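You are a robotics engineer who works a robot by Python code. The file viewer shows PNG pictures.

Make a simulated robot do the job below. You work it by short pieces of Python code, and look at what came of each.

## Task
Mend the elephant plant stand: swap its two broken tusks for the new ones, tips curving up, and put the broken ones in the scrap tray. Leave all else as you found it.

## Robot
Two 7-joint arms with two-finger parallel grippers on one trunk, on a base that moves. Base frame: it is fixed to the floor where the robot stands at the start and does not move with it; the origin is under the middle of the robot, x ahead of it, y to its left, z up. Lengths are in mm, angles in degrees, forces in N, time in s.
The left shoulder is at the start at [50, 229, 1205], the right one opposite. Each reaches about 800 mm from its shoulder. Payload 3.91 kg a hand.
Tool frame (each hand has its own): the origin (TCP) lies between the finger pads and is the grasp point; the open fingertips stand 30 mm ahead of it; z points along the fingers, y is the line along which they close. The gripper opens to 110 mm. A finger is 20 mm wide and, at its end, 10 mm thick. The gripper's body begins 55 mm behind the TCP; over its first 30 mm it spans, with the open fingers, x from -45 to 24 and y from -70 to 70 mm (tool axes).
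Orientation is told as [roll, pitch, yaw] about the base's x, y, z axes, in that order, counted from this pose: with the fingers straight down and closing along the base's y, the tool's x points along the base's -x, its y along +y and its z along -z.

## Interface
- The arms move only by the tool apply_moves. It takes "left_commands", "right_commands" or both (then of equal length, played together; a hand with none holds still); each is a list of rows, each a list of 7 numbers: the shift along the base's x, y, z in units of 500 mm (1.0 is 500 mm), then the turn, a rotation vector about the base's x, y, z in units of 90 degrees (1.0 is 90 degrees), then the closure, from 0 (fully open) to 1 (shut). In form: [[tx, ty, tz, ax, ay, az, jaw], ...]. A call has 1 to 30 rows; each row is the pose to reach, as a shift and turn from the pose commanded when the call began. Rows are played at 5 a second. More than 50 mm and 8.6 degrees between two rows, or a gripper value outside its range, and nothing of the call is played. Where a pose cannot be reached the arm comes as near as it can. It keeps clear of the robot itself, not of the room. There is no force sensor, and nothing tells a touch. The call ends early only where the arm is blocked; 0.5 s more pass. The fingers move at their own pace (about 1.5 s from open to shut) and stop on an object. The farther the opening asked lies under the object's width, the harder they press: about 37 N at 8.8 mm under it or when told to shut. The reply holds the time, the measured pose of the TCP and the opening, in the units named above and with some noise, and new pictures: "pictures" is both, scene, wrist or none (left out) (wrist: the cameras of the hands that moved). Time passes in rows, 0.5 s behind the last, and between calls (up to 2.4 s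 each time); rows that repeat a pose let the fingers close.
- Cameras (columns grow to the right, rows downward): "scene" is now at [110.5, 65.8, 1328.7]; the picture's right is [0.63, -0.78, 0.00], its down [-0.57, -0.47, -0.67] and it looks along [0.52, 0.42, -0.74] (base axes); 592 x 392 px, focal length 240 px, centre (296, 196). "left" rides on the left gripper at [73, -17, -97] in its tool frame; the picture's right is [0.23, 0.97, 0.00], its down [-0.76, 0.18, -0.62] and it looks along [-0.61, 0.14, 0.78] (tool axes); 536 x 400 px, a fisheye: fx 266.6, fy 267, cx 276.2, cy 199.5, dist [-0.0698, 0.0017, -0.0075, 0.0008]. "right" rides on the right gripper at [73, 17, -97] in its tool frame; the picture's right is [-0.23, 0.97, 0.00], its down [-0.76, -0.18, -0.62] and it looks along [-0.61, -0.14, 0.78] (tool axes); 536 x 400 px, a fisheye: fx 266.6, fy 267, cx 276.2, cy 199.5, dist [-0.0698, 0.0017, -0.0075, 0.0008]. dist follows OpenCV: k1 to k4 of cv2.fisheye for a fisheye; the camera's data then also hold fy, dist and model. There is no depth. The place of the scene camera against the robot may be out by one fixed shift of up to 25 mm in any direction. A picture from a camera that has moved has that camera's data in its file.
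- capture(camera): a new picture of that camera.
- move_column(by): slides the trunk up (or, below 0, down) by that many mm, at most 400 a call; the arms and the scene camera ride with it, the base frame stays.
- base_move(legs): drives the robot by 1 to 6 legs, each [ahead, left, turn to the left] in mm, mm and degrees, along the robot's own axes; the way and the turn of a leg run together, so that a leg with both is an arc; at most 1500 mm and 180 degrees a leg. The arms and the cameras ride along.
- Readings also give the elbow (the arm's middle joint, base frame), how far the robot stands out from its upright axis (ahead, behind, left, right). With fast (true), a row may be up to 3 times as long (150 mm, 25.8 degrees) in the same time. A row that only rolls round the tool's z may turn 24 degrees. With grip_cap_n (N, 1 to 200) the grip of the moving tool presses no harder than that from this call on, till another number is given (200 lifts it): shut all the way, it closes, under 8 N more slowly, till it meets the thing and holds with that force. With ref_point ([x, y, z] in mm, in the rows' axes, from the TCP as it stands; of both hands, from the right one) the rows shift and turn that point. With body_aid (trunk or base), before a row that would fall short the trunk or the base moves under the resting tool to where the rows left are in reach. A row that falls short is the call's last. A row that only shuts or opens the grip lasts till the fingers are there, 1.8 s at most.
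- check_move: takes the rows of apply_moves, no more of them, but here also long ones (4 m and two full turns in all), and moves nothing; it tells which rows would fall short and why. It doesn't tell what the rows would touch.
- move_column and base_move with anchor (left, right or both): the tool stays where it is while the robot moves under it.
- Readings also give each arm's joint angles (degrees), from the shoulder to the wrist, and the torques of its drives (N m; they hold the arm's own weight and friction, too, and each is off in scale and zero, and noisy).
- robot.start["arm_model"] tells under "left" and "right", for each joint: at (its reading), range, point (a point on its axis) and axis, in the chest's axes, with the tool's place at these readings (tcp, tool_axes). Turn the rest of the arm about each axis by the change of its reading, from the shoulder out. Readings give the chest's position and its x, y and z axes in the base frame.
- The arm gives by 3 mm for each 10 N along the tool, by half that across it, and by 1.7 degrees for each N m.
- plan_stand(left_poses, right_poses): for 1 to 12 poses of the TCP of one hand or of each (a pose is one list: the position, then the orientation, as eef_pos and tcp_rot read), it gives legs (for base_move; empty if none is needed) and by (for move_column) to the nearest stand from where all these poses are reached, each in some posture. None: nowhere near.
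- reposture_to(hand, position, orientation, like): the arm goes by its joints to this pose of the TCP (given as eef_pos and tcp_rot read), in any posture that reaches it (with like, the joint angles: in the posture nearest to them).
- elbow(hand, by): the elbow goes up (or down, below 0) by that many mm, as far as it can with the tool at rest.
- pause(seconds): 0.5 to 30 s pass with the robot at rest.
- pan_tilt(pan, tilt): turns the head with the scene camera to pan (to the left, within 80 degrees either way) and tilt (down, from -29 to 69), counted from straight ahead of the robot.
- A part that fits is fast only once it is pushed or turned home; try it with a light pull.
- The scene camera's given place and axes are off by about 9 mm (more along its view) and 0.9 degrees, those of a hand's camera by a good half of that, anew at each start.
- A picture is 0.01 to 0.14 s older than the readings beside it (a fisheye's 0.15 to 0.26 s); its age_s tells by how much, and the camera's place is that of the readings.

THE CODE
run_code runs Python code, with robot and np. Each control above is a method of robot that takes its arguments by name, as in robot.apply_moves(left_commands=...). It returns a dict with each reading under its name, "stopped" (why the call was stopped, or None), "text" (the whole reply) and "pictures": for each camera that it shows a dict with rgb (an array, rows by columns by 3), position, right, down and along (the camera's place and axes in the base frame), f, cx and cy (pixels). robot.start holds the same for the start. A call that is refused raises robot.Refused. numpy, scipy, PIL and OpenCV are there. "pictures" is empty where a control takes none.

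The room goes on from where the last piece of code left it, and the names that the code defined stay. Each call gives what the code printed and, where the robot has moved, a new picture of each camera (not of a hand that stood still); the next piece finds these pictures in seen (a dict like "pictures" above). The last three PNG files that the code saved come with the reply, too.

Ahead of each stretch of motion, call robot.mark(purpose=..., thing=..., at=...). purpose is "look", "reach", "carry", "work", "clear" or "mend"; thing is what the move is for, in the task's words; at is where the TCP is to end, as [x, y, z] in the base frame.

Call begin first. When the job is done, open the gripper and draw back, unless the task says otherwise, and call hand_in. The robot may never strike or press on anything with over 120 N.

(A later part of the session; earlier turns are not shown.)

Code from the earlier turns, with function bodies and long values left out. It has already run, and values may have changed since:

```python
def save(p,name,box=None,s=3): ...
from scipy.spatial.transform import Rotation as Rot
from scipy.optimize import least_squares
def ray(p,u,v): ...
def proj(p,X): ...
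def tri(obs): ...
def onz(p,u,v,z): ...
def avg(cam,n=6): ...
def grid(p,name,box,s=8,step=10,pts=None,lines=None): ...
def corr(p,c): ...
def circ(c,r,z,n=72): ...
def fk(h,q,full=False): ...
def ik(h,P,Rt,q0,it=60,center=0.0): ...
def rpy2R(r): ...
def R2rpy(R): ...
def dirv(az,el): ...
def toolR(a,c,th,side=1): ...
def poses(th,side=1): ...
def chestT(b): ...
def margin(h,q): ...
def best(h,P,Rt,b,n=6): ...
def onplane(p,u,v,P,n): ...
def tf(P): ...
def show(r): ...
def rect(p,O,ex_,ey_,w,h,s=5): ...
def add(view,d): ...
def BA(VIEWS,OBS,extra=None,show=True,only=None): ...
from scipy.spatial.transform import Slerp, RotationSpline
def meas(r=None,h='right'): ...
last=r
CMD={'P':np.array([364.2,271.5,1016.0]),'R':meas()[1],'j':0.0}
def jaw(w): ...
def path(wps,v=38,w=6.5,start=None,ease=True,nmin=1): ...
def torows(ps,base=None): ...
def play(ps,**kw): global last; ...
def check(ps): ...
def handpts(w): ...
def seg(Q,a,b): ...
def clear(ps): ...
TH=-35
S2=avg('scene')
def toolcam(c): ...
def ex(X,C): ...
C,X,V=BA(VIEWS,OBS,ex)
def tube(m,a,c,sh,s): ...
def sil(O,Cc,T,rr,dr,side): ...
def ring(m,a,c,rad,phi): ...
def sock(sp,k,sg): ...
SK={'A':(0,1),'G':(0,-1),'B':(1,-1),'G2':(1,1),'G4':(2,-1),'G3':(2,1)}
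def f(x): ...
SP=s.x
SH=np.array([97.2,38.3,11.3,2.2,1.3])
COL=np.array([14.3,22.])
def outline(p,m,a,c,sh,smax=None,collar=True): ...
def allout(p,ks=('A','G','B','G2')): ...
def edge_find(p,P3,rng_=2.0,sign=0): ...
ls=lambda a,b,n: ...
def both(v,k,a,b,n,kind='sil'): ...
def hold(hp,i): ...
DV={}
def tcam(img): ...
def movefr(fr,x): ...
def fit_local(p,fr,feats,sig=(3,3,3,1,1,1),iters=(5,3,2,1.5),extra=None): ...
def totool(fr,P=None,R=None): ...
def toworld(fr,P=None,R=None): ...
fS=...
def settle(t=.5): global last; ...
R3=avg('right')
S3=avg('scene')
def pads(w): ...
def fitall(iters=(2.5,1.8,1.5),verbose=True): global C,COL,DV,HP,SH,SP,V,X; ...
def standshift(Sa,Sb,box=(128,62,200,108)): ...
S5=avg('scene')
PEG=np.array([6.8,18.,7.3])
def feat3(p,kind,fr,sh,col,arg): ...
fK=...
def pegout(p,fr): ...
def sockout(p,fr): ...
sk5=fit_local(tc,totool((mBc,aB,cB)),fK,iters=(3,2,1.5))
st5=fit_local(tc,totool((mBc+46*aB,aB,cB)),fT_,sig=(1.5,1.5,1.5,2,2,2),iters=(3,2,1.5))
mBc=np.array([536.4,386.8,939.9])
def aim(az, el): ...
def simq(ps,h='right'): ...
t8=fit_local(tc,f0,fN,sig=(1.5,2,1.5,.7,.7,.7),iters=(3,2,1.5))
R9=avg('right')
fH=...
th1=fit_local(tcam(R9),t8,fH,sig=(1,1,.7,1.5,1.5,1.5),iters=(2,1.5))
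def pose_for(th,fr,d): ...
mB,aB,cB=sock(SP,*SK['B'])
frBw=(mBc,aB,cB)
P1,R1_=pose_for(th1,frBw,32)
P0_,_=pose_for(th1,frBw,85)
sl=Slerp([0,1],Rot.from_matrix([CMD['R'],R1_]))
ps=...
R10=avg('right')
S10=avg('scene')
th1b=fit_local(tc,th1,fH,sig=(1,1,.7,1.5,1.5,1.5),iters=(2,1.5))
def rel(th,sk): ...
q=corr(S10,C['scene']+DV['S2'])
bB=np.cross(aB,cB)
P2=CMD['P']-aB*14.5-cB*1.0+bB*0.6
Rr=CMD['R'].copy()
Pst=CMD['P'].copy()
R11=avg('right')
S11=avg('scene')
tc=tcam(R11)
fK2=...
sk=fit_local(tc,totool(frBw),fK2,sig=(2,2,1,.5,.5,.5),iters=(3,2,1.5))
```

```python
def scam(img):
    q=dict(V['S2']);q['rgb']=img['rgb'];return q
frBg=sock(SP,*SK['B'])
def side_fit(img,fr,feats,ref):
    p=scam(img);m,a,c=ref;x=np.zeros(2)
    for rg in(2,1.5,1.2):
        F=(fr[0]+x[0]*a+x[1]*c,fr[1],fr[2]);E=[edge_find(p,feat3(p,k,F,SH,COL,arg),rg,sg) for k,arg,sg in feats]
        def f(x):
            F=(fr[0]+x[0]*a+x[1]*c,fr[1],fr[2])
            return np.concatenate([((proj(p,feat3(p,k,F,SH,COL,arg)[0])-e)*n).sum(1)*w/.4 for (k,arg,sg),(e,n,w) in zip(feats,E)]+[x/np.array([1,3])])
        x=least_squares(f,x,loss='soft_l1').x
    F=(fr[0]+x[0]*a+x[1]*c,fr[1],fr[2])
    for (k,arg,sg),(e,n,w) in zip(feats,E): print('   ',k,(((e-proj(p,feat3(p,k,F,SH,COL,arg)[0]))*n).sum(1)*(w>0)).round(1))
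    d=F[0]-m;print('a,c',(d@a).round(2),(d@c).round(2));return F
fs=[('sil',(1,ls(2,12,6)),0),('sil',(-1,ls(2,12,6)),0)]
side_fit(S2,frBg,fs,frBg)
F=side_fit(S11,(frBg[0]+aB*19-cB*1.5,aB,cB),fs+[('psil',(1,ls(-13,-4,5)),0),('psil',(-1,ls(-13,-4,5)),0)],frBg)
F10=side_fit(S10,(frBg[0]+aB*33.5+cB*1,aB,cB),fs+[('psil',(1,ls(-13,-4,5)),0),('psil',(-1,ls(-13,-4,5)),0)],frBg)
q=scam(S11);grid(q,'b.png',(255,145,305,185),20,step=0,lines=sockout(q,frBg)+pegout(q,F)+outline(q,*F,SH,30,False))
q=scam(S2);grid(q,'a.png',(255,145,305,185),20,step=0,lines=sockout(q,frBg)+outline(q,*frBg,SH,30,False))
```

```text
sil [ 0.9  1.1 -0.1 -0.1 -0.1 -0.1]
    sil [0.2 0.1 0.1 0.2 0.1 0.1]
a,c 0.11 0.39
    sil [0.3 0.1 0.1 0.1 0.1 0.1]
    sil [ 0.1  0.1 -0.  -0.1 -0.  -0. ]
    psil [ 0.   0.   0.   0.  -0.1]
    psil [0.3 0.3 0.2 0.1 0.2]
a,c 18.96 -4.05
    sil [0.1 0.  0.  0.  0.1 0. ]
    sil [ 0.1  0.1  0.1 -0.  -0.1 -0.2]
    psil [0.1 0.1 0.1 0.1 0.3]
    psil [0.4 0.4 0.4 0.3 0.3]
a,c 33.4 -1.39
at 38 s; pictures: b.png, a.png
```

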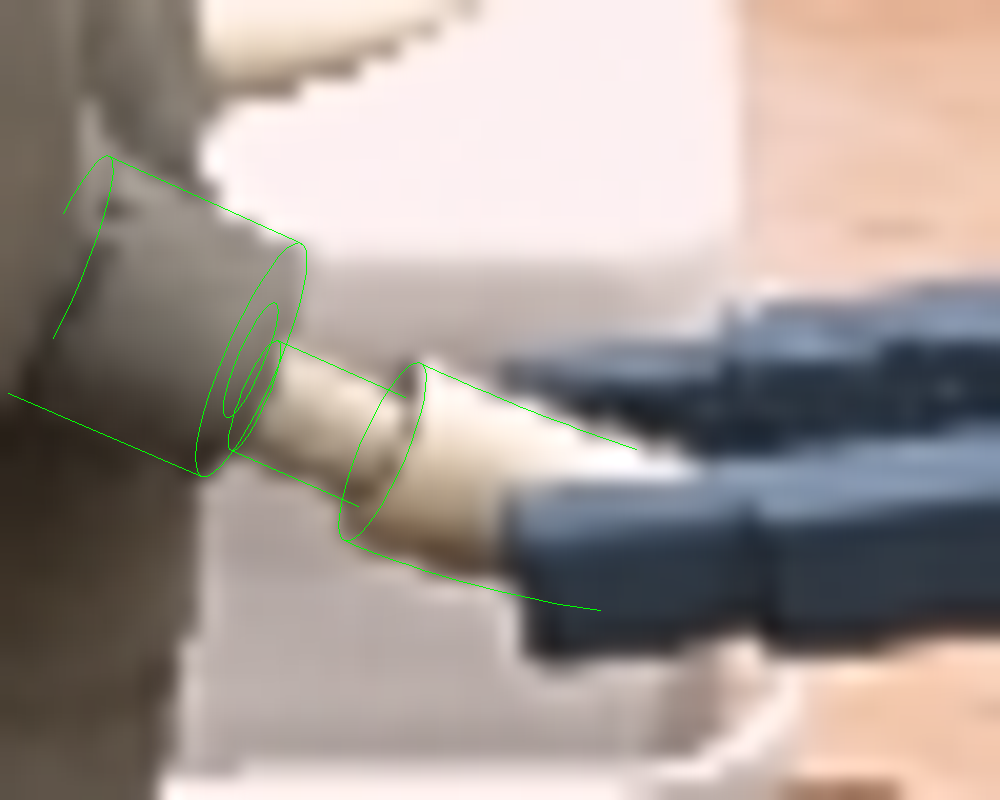

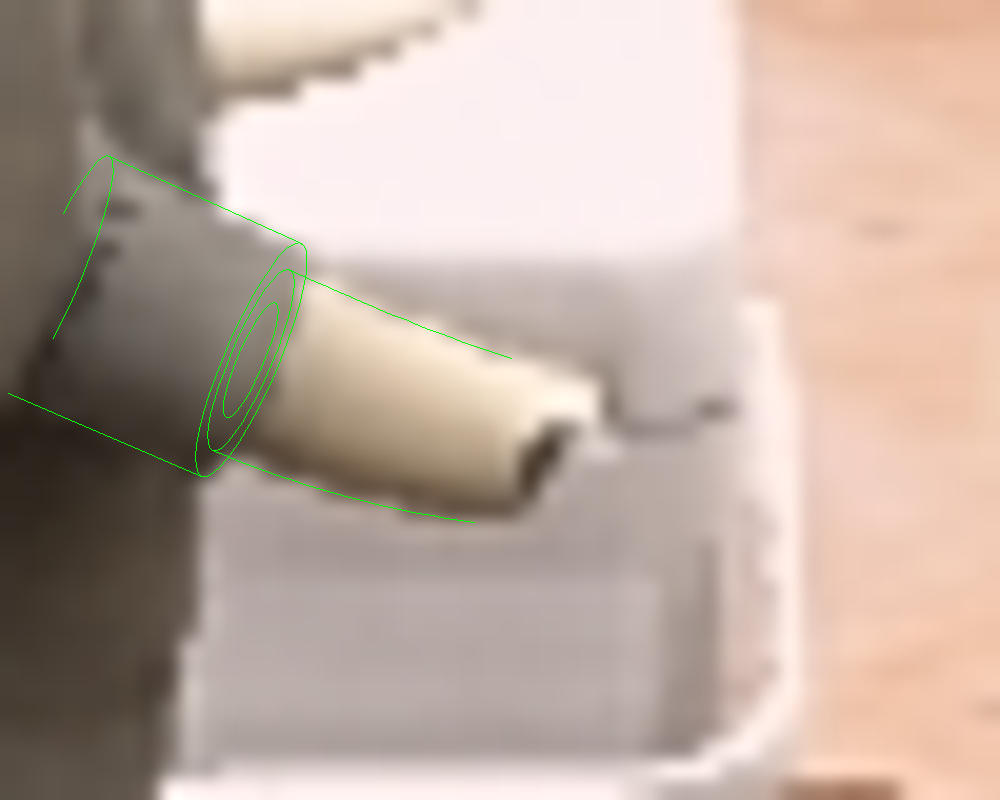

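```python
side_fit(S5,(frBg[0]+aB*46,aB,cB),[('sil',(1,ls(1,5,3)),0),('sil',(-1,ls(1,5,3)),0),('psil',(1,ls(-13,-4,5)),0),('psil',(-1,ls(-13,-4,5)),0)],frBg)
Pst=CMD['P'].copy();P2=Pst+cB*3.2-bB*0.6+aB*0.5
play([((Pst+P2)/2+aB*.7,Rr,1),(P2,Rr,1)]);settle()
def look_at_socket(frg,frw,a0,c0=0,side=True):
    global sk,thx,Rl,Sl
    Rl=avg('right');Sl=avg('scene');tc=tcam(Rl)
    sk=fit_local(tc,totool(frw),fK2 if a0>12 else [f for f in fK2 if f[0]!='bore' and not(f[0]=='rim' and f[1][0]>90)],sig=(2,2,1,.5,.5,.5),iters=(4,3,2,1.5))
    rel(th1b,sk)
    grid(tc,'a.png',(232,60,312,160),9,step=0,lines=sockout(tc,sk)+pegout(tc,th1b)+outline(tc,*th1b,SH,60,False))
    if side:
        m,a,c=frg
        F=side_fit(Sl,(m+a*a0+c*c0,a,c),fs+([('psil',(1,ls(-min(a0-3,13),-4,5)),0),('psil',(-1,ls(-min(a0-3,13),-4,5)),0)] if a0>9 else []),frg)
        q=scam(Sl);grid(q,'b.png',(255,145,305,185),16,step=0,lines=sockout(q,frg)+pegout(q,F)+outline(q,*F,SH,30,False))
    standshift(S3,Sl)
look_at_socket(frBg,frBw,19.5,-.5)
```

```text
sil [ 0.1 -0.  -0. ]
    sil [-0.2 -0.2 -0.1]
    psil [-0.  -0.   0.2  0.5  0.7]
    psil [0.2 0.2 0.3 0.3 0.4]
a,c 45.97 1.05
t 39.0 P [570.2 338.  927.3] err [-0.9  0.1  0.4] rot err [ 0.02 -0.17 -0.23] w 19.7 q [67.1, 16.0, -56.6, 37.3, -39.6, 75.0, -91.4] tau [16.01, -0.54, 4.1, 3.52, 0.98, -0.1, -0.08] chest [32.3, 19.2, 1079.8]
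t 39.5 P [570.5 338.  927. ] err [-0.6  0.1  0.1] [ 0.09 -0.1   0.07] w 19.7 tau [15.84, -0.42, 3.36, 3.72, 0.88, -0.14, -0.08]
right [0. 0. 0.]
scene [0. 0. 0.]
delta [-0.21  0.42  1.   -0.02  0.24  0.01] sd [0.24 0.14 0.79 0.44 0.43 0.47] rms 0.51
peg end a,c,b [1.93 2.64 0.49] root [18.43  2.73  0.4 ] tilt c,b [ 0.3 -0.3] roll 0.4
    sil [0.2 0.1 0.1 0.  0.  0. ]
    sil [-0.   0.1 -0.  -0.1 -0.1 -0. ]
    psil [ 0.2  0.   0.  -0.1 -0.1]
    psil [0.1 0.1 0.1 0.1 0.2]
a,c 19.45 -0.52
px shift top,base,bg1,bg2 [[-0.01, 0.03], [0.01, 0.02], [-0.11, -0.01], [-0.04, -0.08]]
at 39 s; pictures: scene, right, a.png, b.png
```

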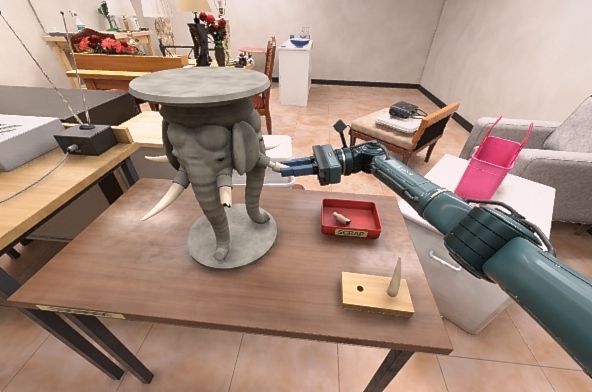

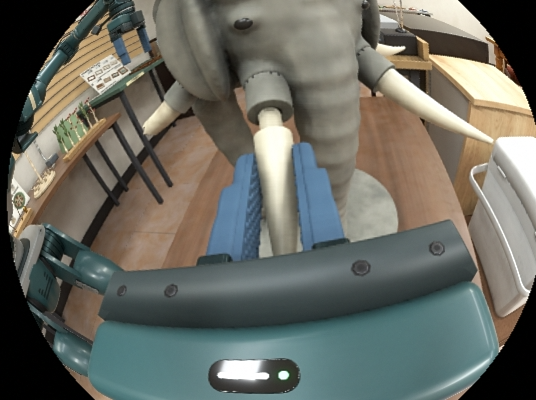

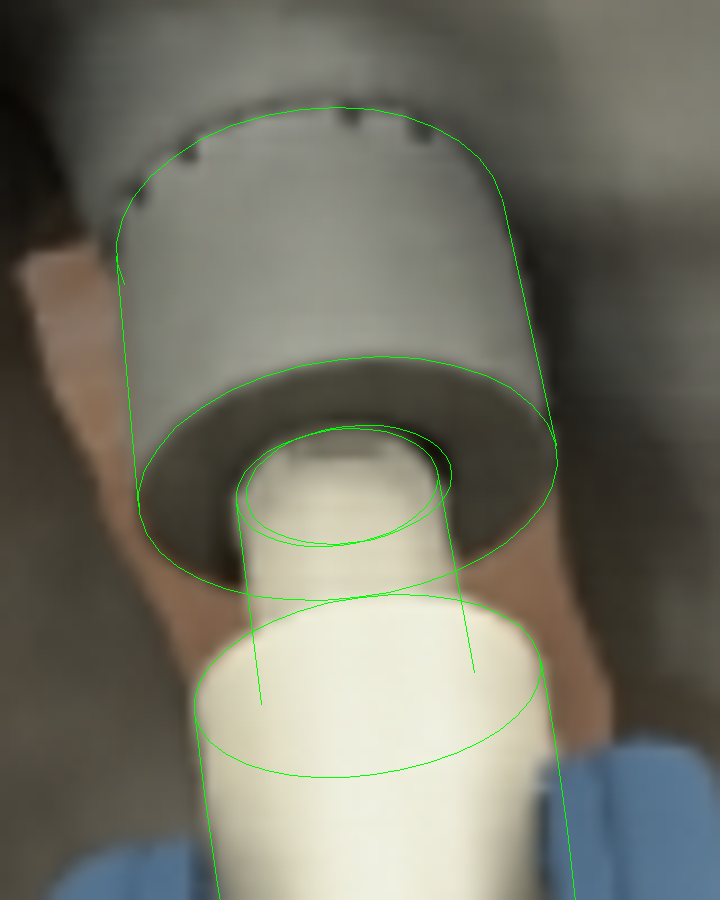

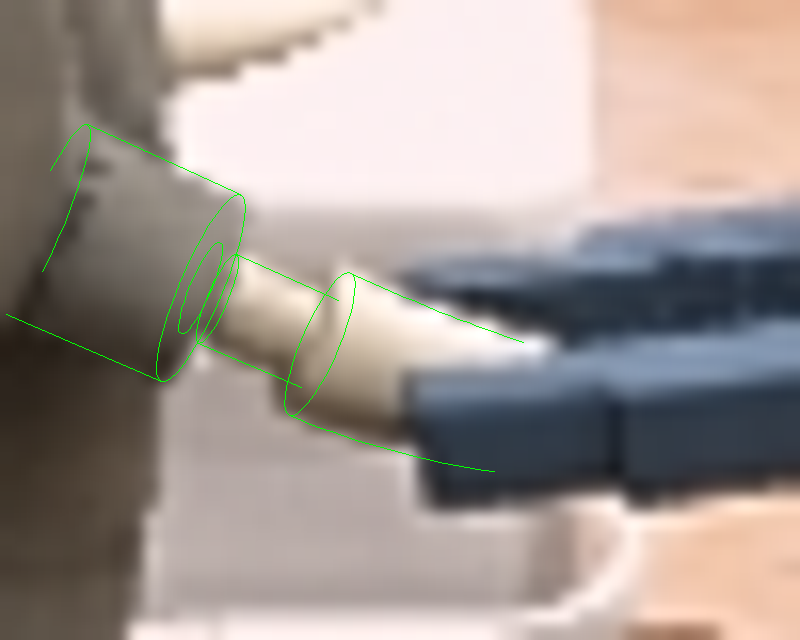

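```python
robot.mark(purpose='work',thing='first new tusk into its socket',at=(CMD['P']-aB*19).round().tolist())
Pin=CMD['P']-bB*0.5
play([(Pin-aB*d,Rr,1) for d in(1,2.5,4,6,8)]);settle()
look_at_socket(frBg,frBw,10,0)
```

```text
t 40.8 P [567.4 344.4 929.9] err [-0.   0.5 -0.9] rot err [-0.07 -0.21  0.37] w 19.7 q [67.8, 14.8, -56.7, 36.1, -39.7, 75.4, -91.3] tau [16.65, -0.29, 3.65, 3.49, 0.85, -0.2, 0.0] chest [32.0, 19.3, 1079.8]
t 41.3 P [567.6 344.2 929.9] err [ 0.2  0.3 -0.9] [ 0.02 -0.16  0.27] w 19.7 tau [16.66, 0.72, 4.01, 3.03, 0.95, -0.2, -0.04]
right [0. 0. 0.]
scene [0. 0. 0.]
delta [-0.21  0.56  0.21 -0.13 -0.02  0.09] sd [0.25 0.15 0.83 0.46 0.43 0.48] rms 0.39
peg end a,c,b [-6.69  2.18  0.15] root [9.81 2.19 0.02] tilt c,b [ 0.  -0.4] roll 0.4
    sil [0.2 0.1 0.1 0.1 0.1 0.2]
    sil [ 0.   0.  -0.1 -0.2 -0.1 -0.1]
    psil [-1.1 -0.  -0.  -0.  -0. ]
    psil [ 0.3  0.1  0.   0.  -0.1]
a,c 9.9 -0.25
px shift top,base,bg1,bg2 [[0.05, 0.05], [0.03, 0.01], [0.01, 0.05], [-0.0, -0.01]]
at 41 s; pictures: scene, right, a.png, b.png
```

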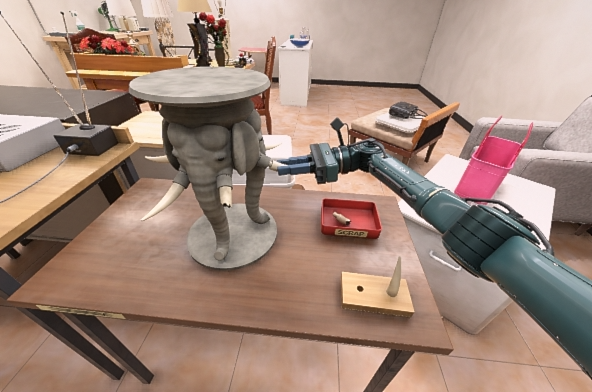

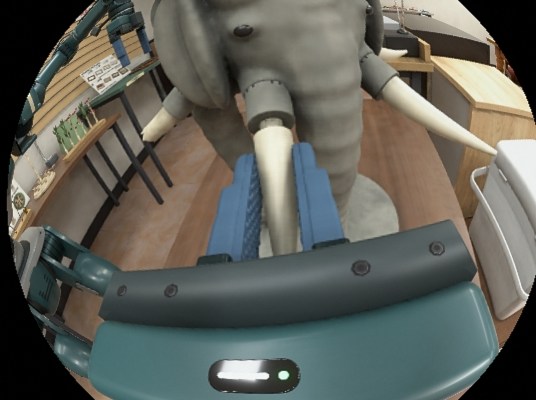

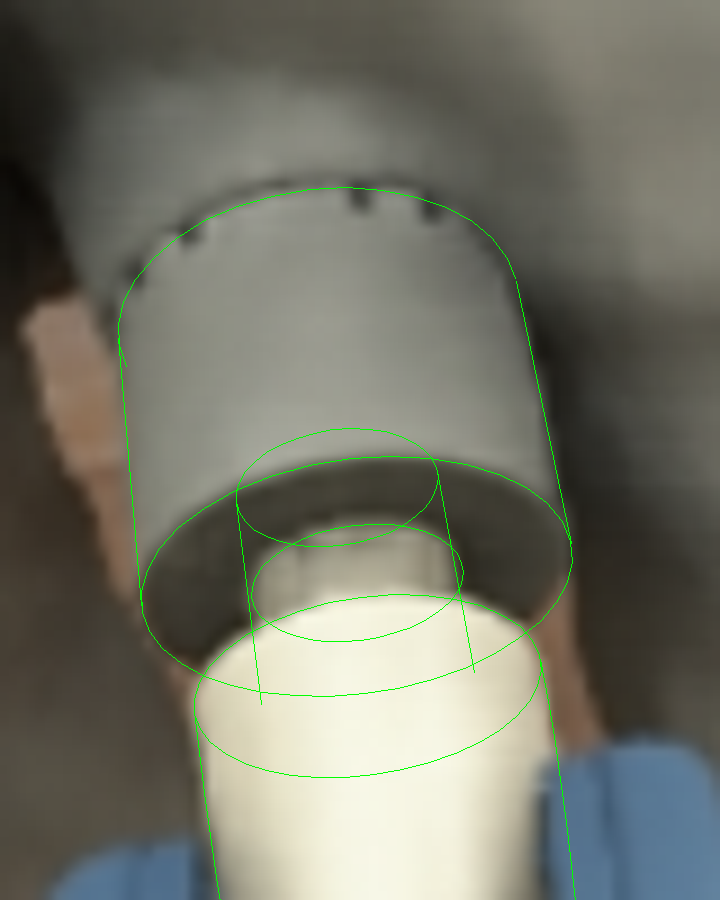

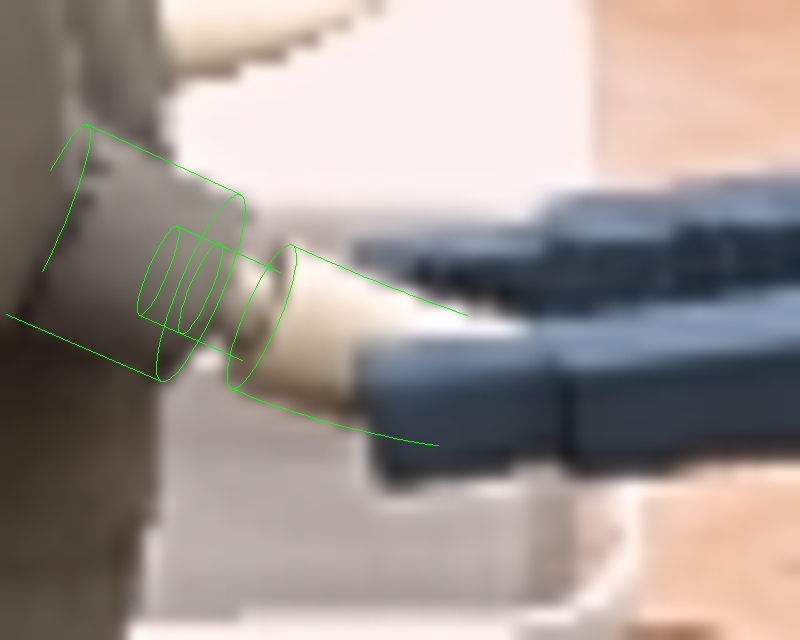

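```python
play([(Pin-aB*d,Rr,1) for d in(10,12,14,16,17.5,18.8)]);settle()
look_at_socket(frBg,frBw,0.5,0)
grid(Rl,'c.png',(225,75,325,175),9,step=0)
```

```text
t 42.6 P [563.4 350.  935.7] err [ 1.5 -1.6 -0.3] rot err [-0.05 -0.08  0.16] w 19.7 q [68.0, 14.4, -56.8, 36.9, -39.9, 74.3, -90.4] tau [17.35, -1.28, 4.42, 3.76, 1.13, -0.61, -0.01] chest [32.3, 18.8, 1079.7]
t 43.1 P [563.3 350.  935.7] err [ 1.4 -1.6 -0.3] [-0.06 -0.06  0.06] w 19.7 tau [17.88, -1.62, 4.38, 3.69, 1.14, -0.56, 0.02]
right [0. 0. 0.]
scene [0. 0. 0.]
delta [ 1.7   0.37  0.69  0.08 -0.24 -0.05] sd [0.32 0.15 0.95 0.44 0.47 0.48] rms 0.6
peg end a,c,b [-16.01   0.95  -0.09] root [ 0.49  0.9  -0.14] tilt c,b [-0.2 -0.2] roll 0.4
    sil [ 1.1 -0.1 -0.2 -0.1  0.  -0.1]
    sil [ 0.1 -0.   0.1  0.1 -0.  -0. ]
a,c 0.52 0.22
px shift top,base,bg1,bg2 [[-0.05, 0.11], [-0.09, 0.09], [-0.18, 0.14], [-0.05, -0.02]]
at 43 s; pictures: scene, right, a.png, b.png, c.png
```

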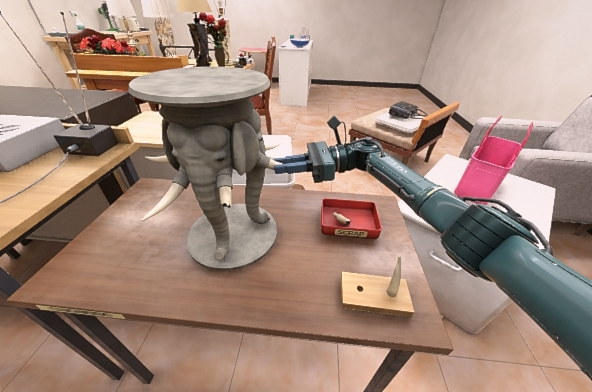

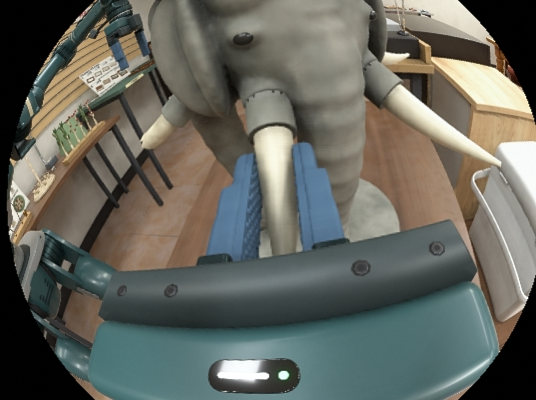

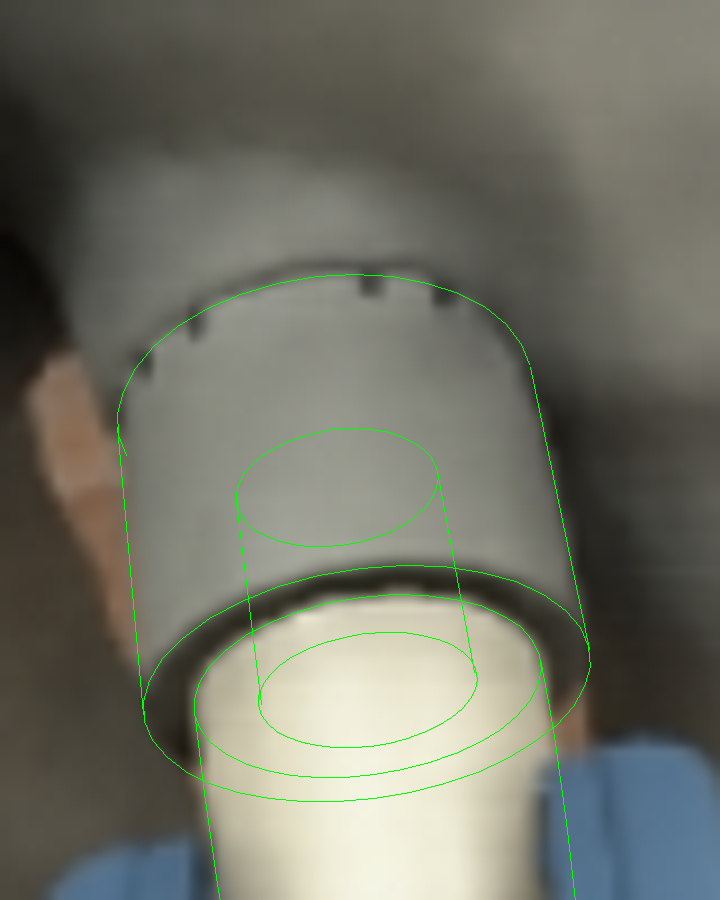

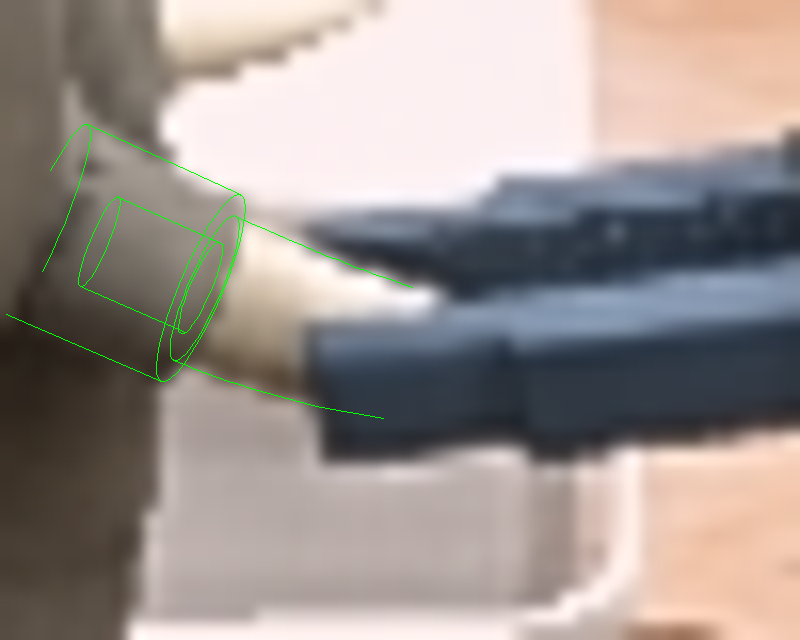

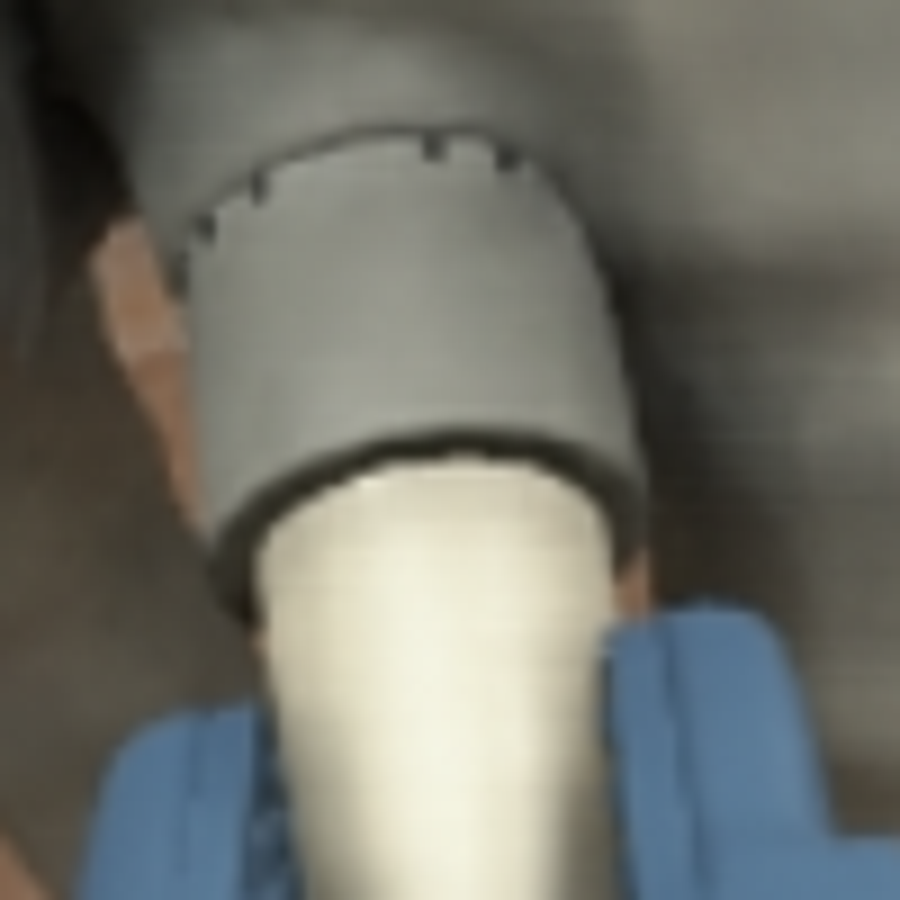

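```python
def band(img,u0=266,u1=281,v0=112,v1=140):
    g=img['rgb'].astype(float).mean(2);out=[]
    for u in range(u0,u1):
        col=np.interp(np.arange(v0,v1,.05),np.arange(400),g[:,u]);i=col.argmin();lo=col[i]
        up=np.median(col[max(0,i-130):max(1,i-70)]);dn=np.median(col[i+70:i+130])
        a=i
        while a>0 and col[a]<(lo+up)/2:a-=1
        b=i
        while b<len(col)-1 and col[b]<(lo+dn)/2:b+=1
        out.append((v0+a*.05,v0+b*.05))
    o=np.mean(out,0);print('band',o.round(2),'width',(o[1]-o[0]).round(2))
def ea(a): P,_=meas();print('give along axis',((P-CMD['P'])@a).round(2))
band(R3,262,277);band(Rl);ea(aB)
play([(Pin-aB*d,Rr,1) for d in(20,21,21)]);ea(aB)
Ra=avg('right');band(Ra);standshift(S3,avg('scene',3))
play([(Pin-aB*d,Rr,1) for d in(19,17,15.3,15.3)]);ea(aB)
Rb=avg('right');band(Rb);standshift(S3,avg('scene',3))
```

```text
band [124.79 128.46] width 3.67
band [122.51 125.96] width 3.45
give along axis 1.96
t 43.8 P [563.3 350.  935.7] err [ 2.5 -3.1 -1.4] rot err [-0.15 -0.11  0.16] w 19.7 q [68.0, 14.5, -56.8, 37.1, -40.0, 74.2, -90.3] tau [19.3, -2.32, 4.57, 4.33, 1.48, -0.64, -0.08] chest [32.4, 18.8, 1079.7]
give along axis 4.16
right [0. 0. 0.]
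band [122.51 125.98] width 3.46
scene [0. 0. 0.]
px shift top,base,bg1,bg2 [[-0.18, 0.1], [-0.22, 0.09], [-0.14, 0.16], [-0.12, -0.07]]
t 44.7 P [563.3 350.  935.7] err [-0.4  0.9  1.4] rot err [-0.13 -0.13  0.06] w 19.7 q [67.9, 14.6, -56.7, 37.1, -40.0, 74.2, -90.3] tau [17.27, 0.89, 3.94, 2.33, 0.76, -0.12, -0.07] chest [32.0, 19.4, 1079.8]
give along axis -1.54
right [0. 0. 0.]
band [122.5  125.96] width 3.46
scene [0. 0. 0.]
px shift top,base,bg1,bg2 [[0.24, 0.03], [0.18, 0.02], [0.21, -0.06], [0.04, 0.01]]
at 45 s; pictures: scene
```

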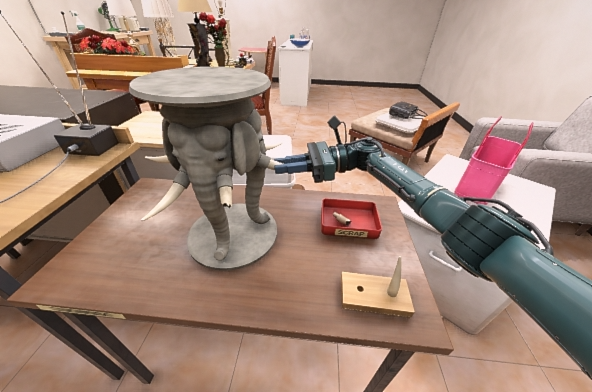

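```python
Pn=Pin-aB*16.8
# seated tusk in the hand's frame, for use at the second socket
print('seated pose',Pn,'mouth in tool',Rr.T@(frBg[0]-Pn))
mA,aA,cA=sock(SP,*SK['A']);X['Amouth'],X['Bmouth']=mA,frBg[0]
RA=toolR(aA,cA,TH);PA=mA+aA*37+cA*11.5
preA=PA-RA[:,2]*55+[0,0,-8]
zB=Rr[:,2]
out=Pn-zB*108
sl=Slerp([0,1],Rot.from_matrix([Rr,RA]))
ps_out=path([(out,Rr,jaw(42))],v=28,start=(Pn,Rr,jaw(42)))
ps=path([(Pn-zB*60,Rr,jaw(42)),(out,Rr,jaw(42)),(np.array([545,215,925.]),sl(.22).as_matrix(),jaw(42)),(np.array([410,245,922.]),sl(.65).as_matrix(),jaw(42)),(preA-RA[:,2]*25+[8,-8,0],RA,jaw(42)),(preA,RA,jaw(42))],v=34,w=5.5,start=(Pn,Rr,jaw(42)))
clear(ps[4:]);check(ps)
for x in simq(ps)[::2]:print(x)
```

```text
seated pose [562.91849255 350.12758993 935.02517075] mouth in tool [10.03329308  0.28579667 44.29254757]
17 rows {'stand': (64, 16), 'table': (183, 6), 'A': (3, 14), 'G': (95, 16), 'G2': (130, 0), 'T1': (71, 6), 'T2': (80, 4), 'B': (43, 0)}
every row is in reach
([68, 16, -56, 37, -39, 76, -91], 0, 0)
([70, 20, -56, 33, -38, 84, -92], 0, 0)
([61, 35, -54, 57, -36, 71, -87], 0, 0)
([48, 48, -52, 88, -37, 46, -81], 0, 0)
([44, 55, -57, 106, -44, 21, -73], 0, 0)
([67, 58, -91, 120, -48, -12, -62], 0, 0)
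([75, 51, -104, 129, -31, -39, -76], 0, 0)
([69, 39, -102, 133, -25, -64, -86], 0, 0)
([63, 24, -97, 131, -24, -86, -93], 0, 0)
([57, 10, -92, 122, -27, -99, -99], 0, 0)
([55, 7, -88, 115, -28, -95, -101], 0, 0)
at 45 s; pictures: scene
```

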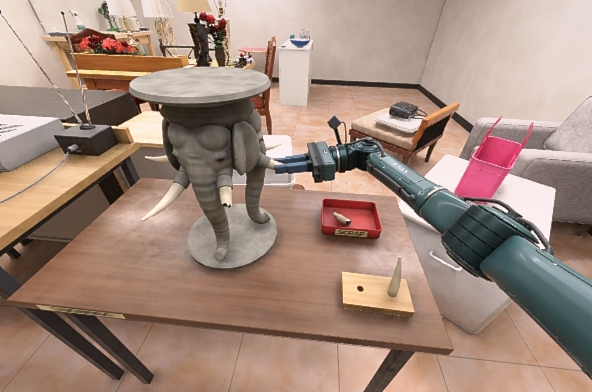

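```python
robot.mark(purpose='clear',thing='first new tusk',at=out.round().tolist())
play([(Pn,Rr,1),(Pn,Rr,jaw(42))]+ps_out)
R12=avg('right');S12=avg('scene')
q=corr(R12,C['right']);grid(q,'a.png',(150,10,470,200),4,step=0,lines=outline(q,*frBg,SH))
q=scam(S12);grid(q,'b.png',(240,125,330,195),12,step=0,lines=outline(q,*frBg,SH))
standshift(S3,S12)
```

```text
t 46.9 P [626.5 262.9 945. ] err [ 0.8 -0.  -1.1] rot err [-0.04 -0.09  0.06] w 41.8 q [69.9, 22.1, -54.5, 31.1, -38.7, 87.0, -92.5] tau [16.65, 0.14, 3.08, 2.41, 0.85, -0.25, 0.03] chest [32.1, 19.1, 1079.8]
right [0. 0. 0.]
scene [0. 0. 0.]
px shift top,base,bg1,bg2 [[0.06, 0.06], [-0.0, 0.03], [-0.02, 0.09], [-0.02, 0.02]]
at 47 s; pictures: scene, right, a.png, b.png
```

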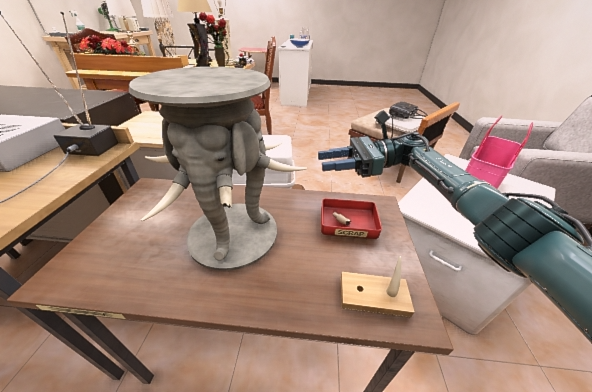

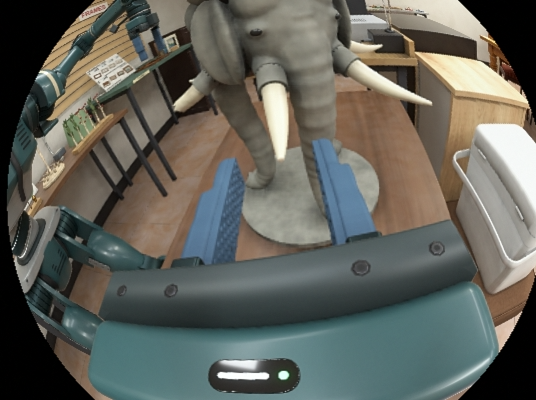

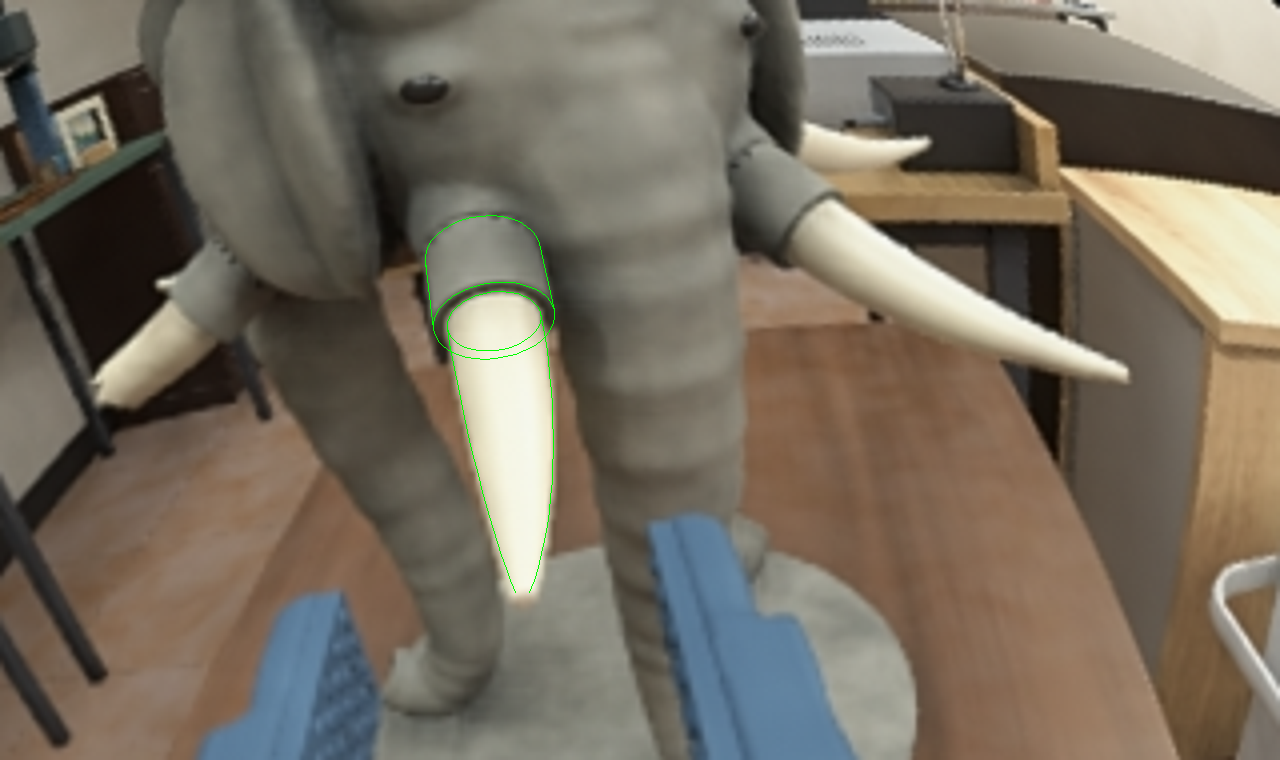

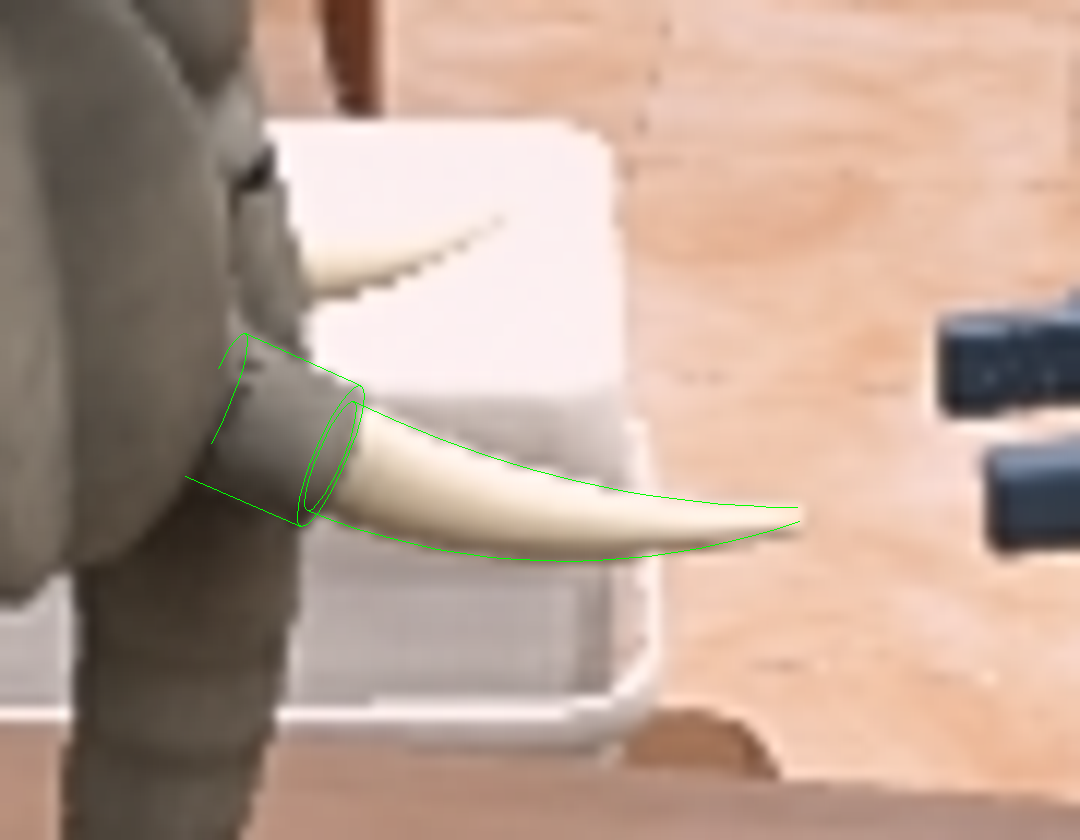

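```python
ps=path([(np.array([545,215,930.]),sl(.22).as_matrix(),jaw(42)),(np.array([410,245,922.]),sl(.65).as_matrix(),jaw(42)),(preA-RA[:,2]*25+[8,-8,0],RA,jaw(42)),(preA,RA,jaw(42))],v=32,w=5)
clear(ps);check(ps)
robot.mark(purpose='reach',thing='broken tusk on the front head',at=PA.round().tolist())
play(ps);settle()
R13=avg('right');S13=avg('scene')
tc=tcam(R13);fA0=totool((mA,aA,cA))
frA=fit_local(tc,fA0,fS,sig=(2,2,1.5,.5,.5,.5));print(toworld(frA)[0],mA)
grid(tc,'a.png',(100,20,440,200),4,step=0,lines=outline(tc,*frA,SH,36)+outline(tc,*totool(sock(SP,*SK['G'])),SH)+outline(tc,*totool(frBg),SH))
```

```text
19 rows {'stand': (64, 18), 'table': (183, 10), 'A': (2, 16), 'G': (95, 18), 'G2': (116, 0), 'T1': (72, 8), 'T2': (83, 5), 'B': (35, 0)}
every row is in reach
t 51.3 P [345.6 332.7 929.4] err [ 1.1  0.5 -1.1] rot err [-0.06 -0.09 -0.21] w 41.8 q [62.6, 6.7, -94.6, 114.7, -22.4, -98.5, -93.7] tau [9.53, -2.17, 4.9, 2.75, -1.3, -0.11, 0.04] chest [32.1, 19.1, 1080.2]
t 51.8 P [345.6 332.6 929.2] err [ 1.1  0.4 -1.3] [-0.12 -0.    0.09] w 41.8 tau [10.24, -2.28, 5.32, 2.15, -1.18, -0.19, 0.05]
right [0. 0. 0.]
scene [0. 0. 0.]
delta [ 0.79 -1.29  0.66 -0.48  0.05  0.24] sd [0.23 0.16 1.04 0.52 0.43 0.53] rms 0.31
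[409.87868982 398.88262158 941.15990133] [410.25818412 397.44311707 940.44467284]
at 52 s; pictures: scene, right, a.png
```

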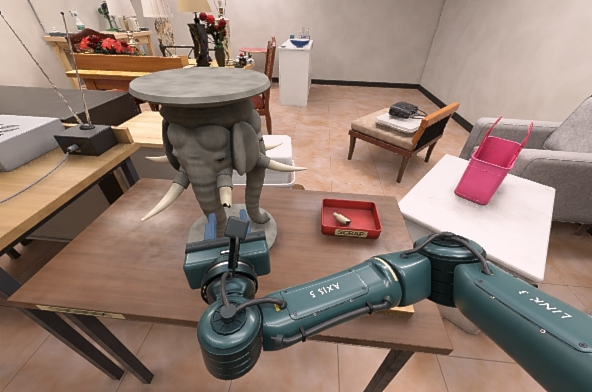

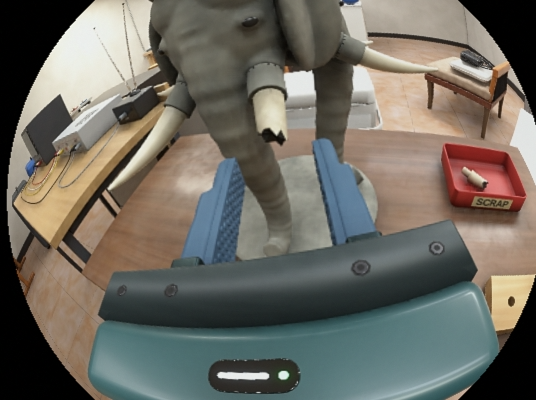

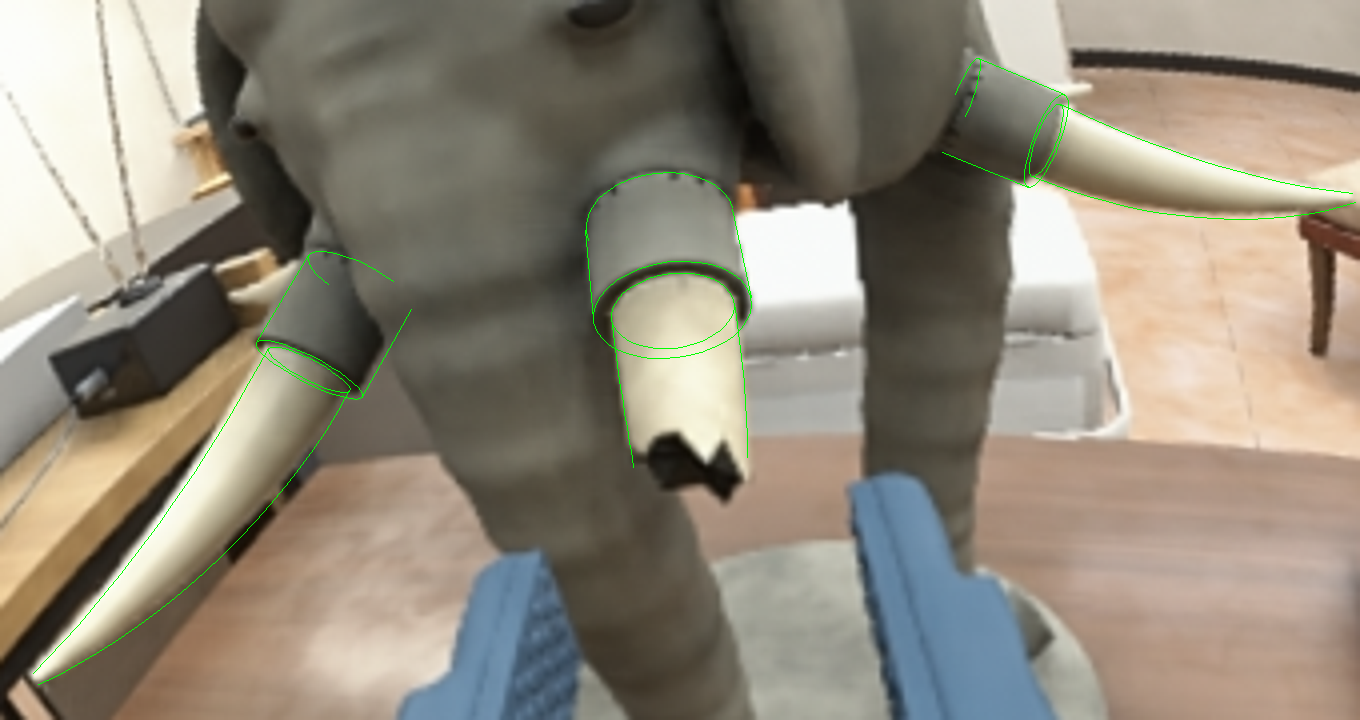

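```python
mAc=np.array([410.3,398.2,940.3]);PA=mAc+aA*37+cA*12
robot.mark(purpose='reach',thing='broken tusk on the front head',at=PA.round().tolist())
play(path([(PA,RA,jaw(42))],v=18));settle()
R14=avg('right');S14=avg('scene');L14=avg('left')
tc=tcam(R14);fA0=totool((mAc,aA,cA))
frA=fit_local(tc,fA0,fS,sig=(2,2,1.5,.5,.5,.5));print(frA[0],toworld(frA)[0])
grid(tc,'a.png',(200,50,360,230),5,step=0,lines=outline(tc,*frA,SH,36)+pads(last['right_grip_width']))
q=corr(L14,C['left']);print(proj(q,mA));grid(q,'b.png',(0,160,90,280),8,step=0,pts=[mA])
```

```text
t 53.1 P [384.3 371.9 935.3] err [1.1 0.6 2.4] rot err [ 0.02 -0.15 -0.21] w 41.8 q [64.9, 6.4, -91.2, 105.5, -18.9, -89.1, -93.0] tau [11.23, -3.07, 5.74, 2.41, -1.17, -0.15, 0.01] chest [32.1, 19.2, 1080.2]
t 53.6 P [384.1 371.6 935.2] err [0.9 0.3 2.3] [ 0.02 -0.15 -0.21] w 41.8 tau [11.2, -2.42, 5.5, 1.97, -1.2, -0.31, -0.06]
right [0. 0. 0.]
scene [0. 0. 0.]
left [0. 0. 0.]
delta [-1.99 -0.48  1.75 -0.36  0.33  0.17] sd [0.32 0.17 0.89 0.48 0.48 0.5 ] rms 0.52
[ 9.40313995 -0.47556177 38.93749576] [411.04594615 399.61144476 938.13586823]
[ 29.90893956 231.82856668]
at 54 s; pictures: scene, right, a.png, b.png
```

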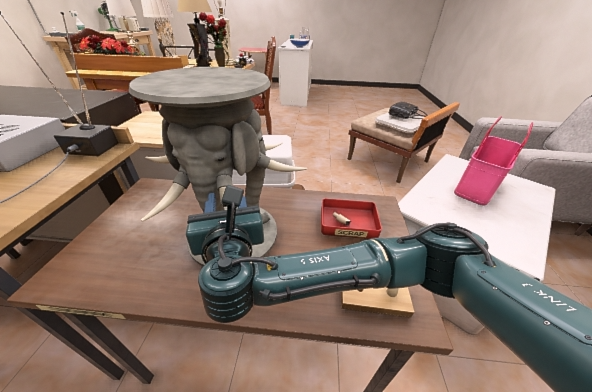

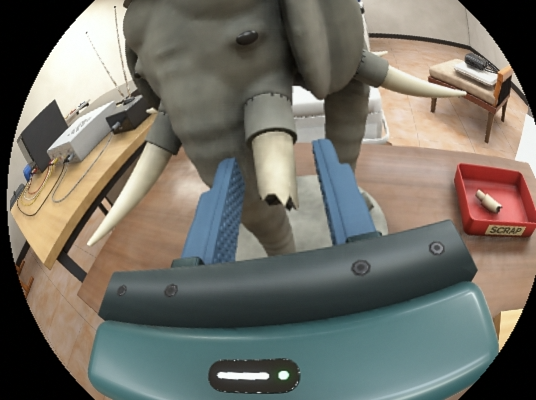

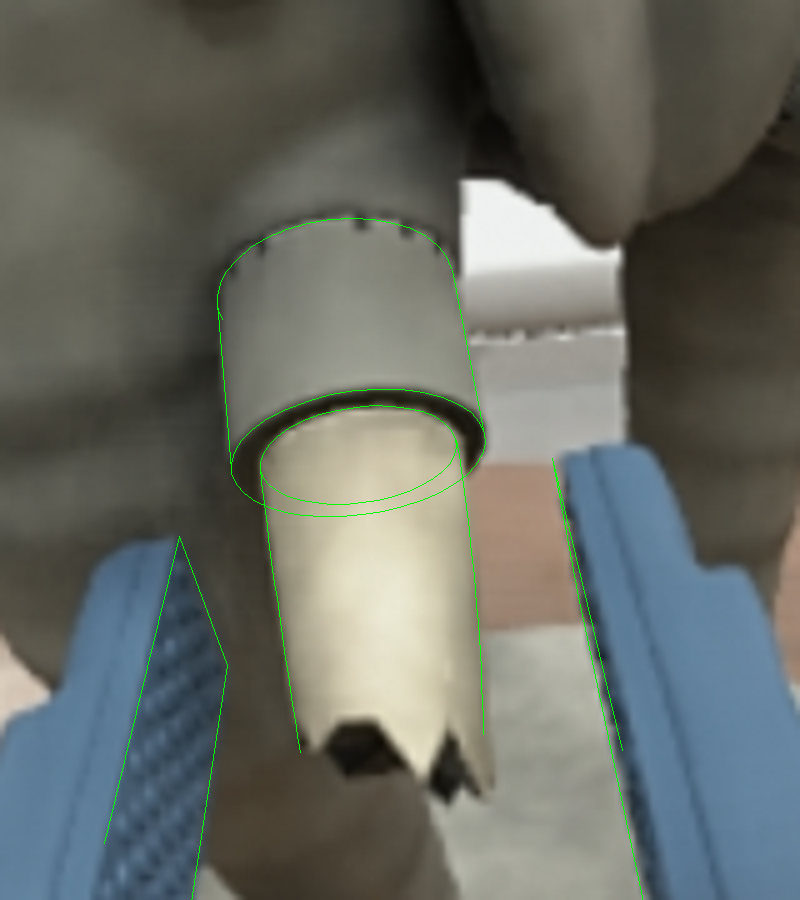

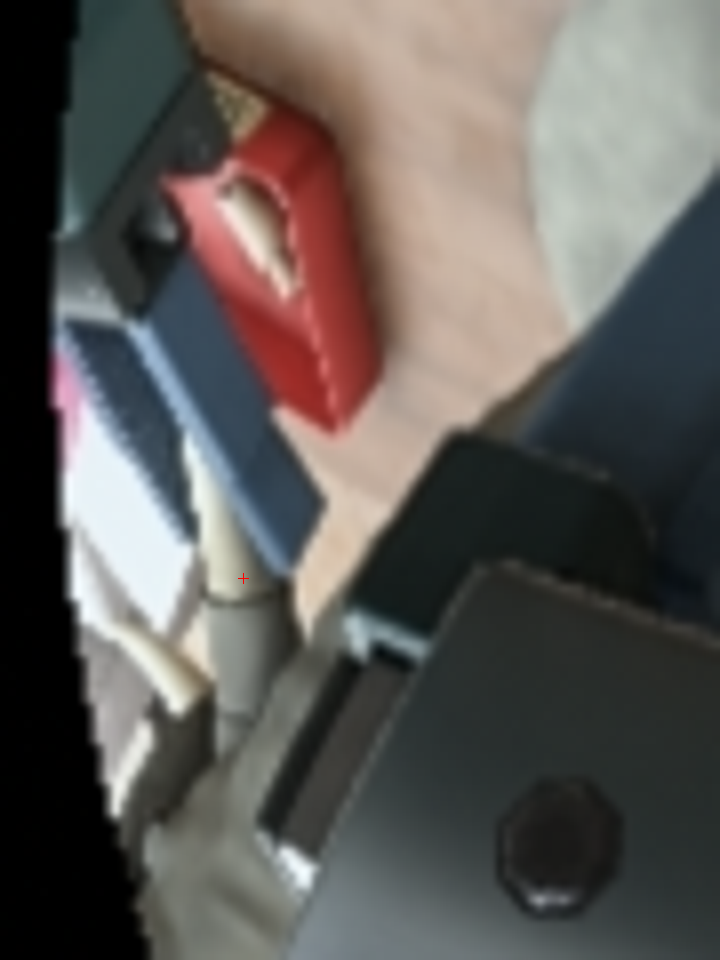

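```python
PA2=PA-RA[:,1]*0.9
play([(PA2,RA,jaw(34)),(PA2,RA,1.0)])
L15=avg('left');R15=avg('right',3);Pgrip=meas()[0]
robot.mark(purpose='work',thing='broken tusk on the front head',at=(PA2+aA*44).round().tolist())
play([(PA2+aA*d+cA*min(d/6,1.),RA,1.0) for d in(2,4,6.5,9)])
standshift(S3,avg('scene',3),)
R16=avg('right',3);grid(R16,'a.png',(200,50,360,230),4,step=0)
```

```text
t 54.6 P [383.2 372.  933. ] err [0.6 0.1 0.1] rot err [ 0.   -0.17 -0.11] w 20.5 q [64.8, 6.3, -91.3, 105.3, -19.0, -89.1, -92.9] tau [11.25, -3.1, 5.82, 2.68, -1.27, -0.02, 0.06] chest [32.2, 19.1, 1080.2]
left [0. 0. 0.]
right [0. 0. 0.]
t 55.8 P [377.3 367.  928.2] err [ 0.7  1.  -1.3] rot err [-0.17  0.09 -0.01] w 20.5 q [64.1, 6.4, -92.0, 106.5, -19.9, -90.4, -92.7] tau [10.95, -2.93, 5.62, 3.7, -1.31, -0.07, -0.03] chest [32.2, 19.1, 1080.2]
scene [0. 0. 0.]
px shift top,base,bg1,bg2 [[0.11, 0.23], None, [0.05, 0.16], [0.0, 0.02]]
right [0. 0. 0.]
at 56 s; pictures: scene, right, a.png
```

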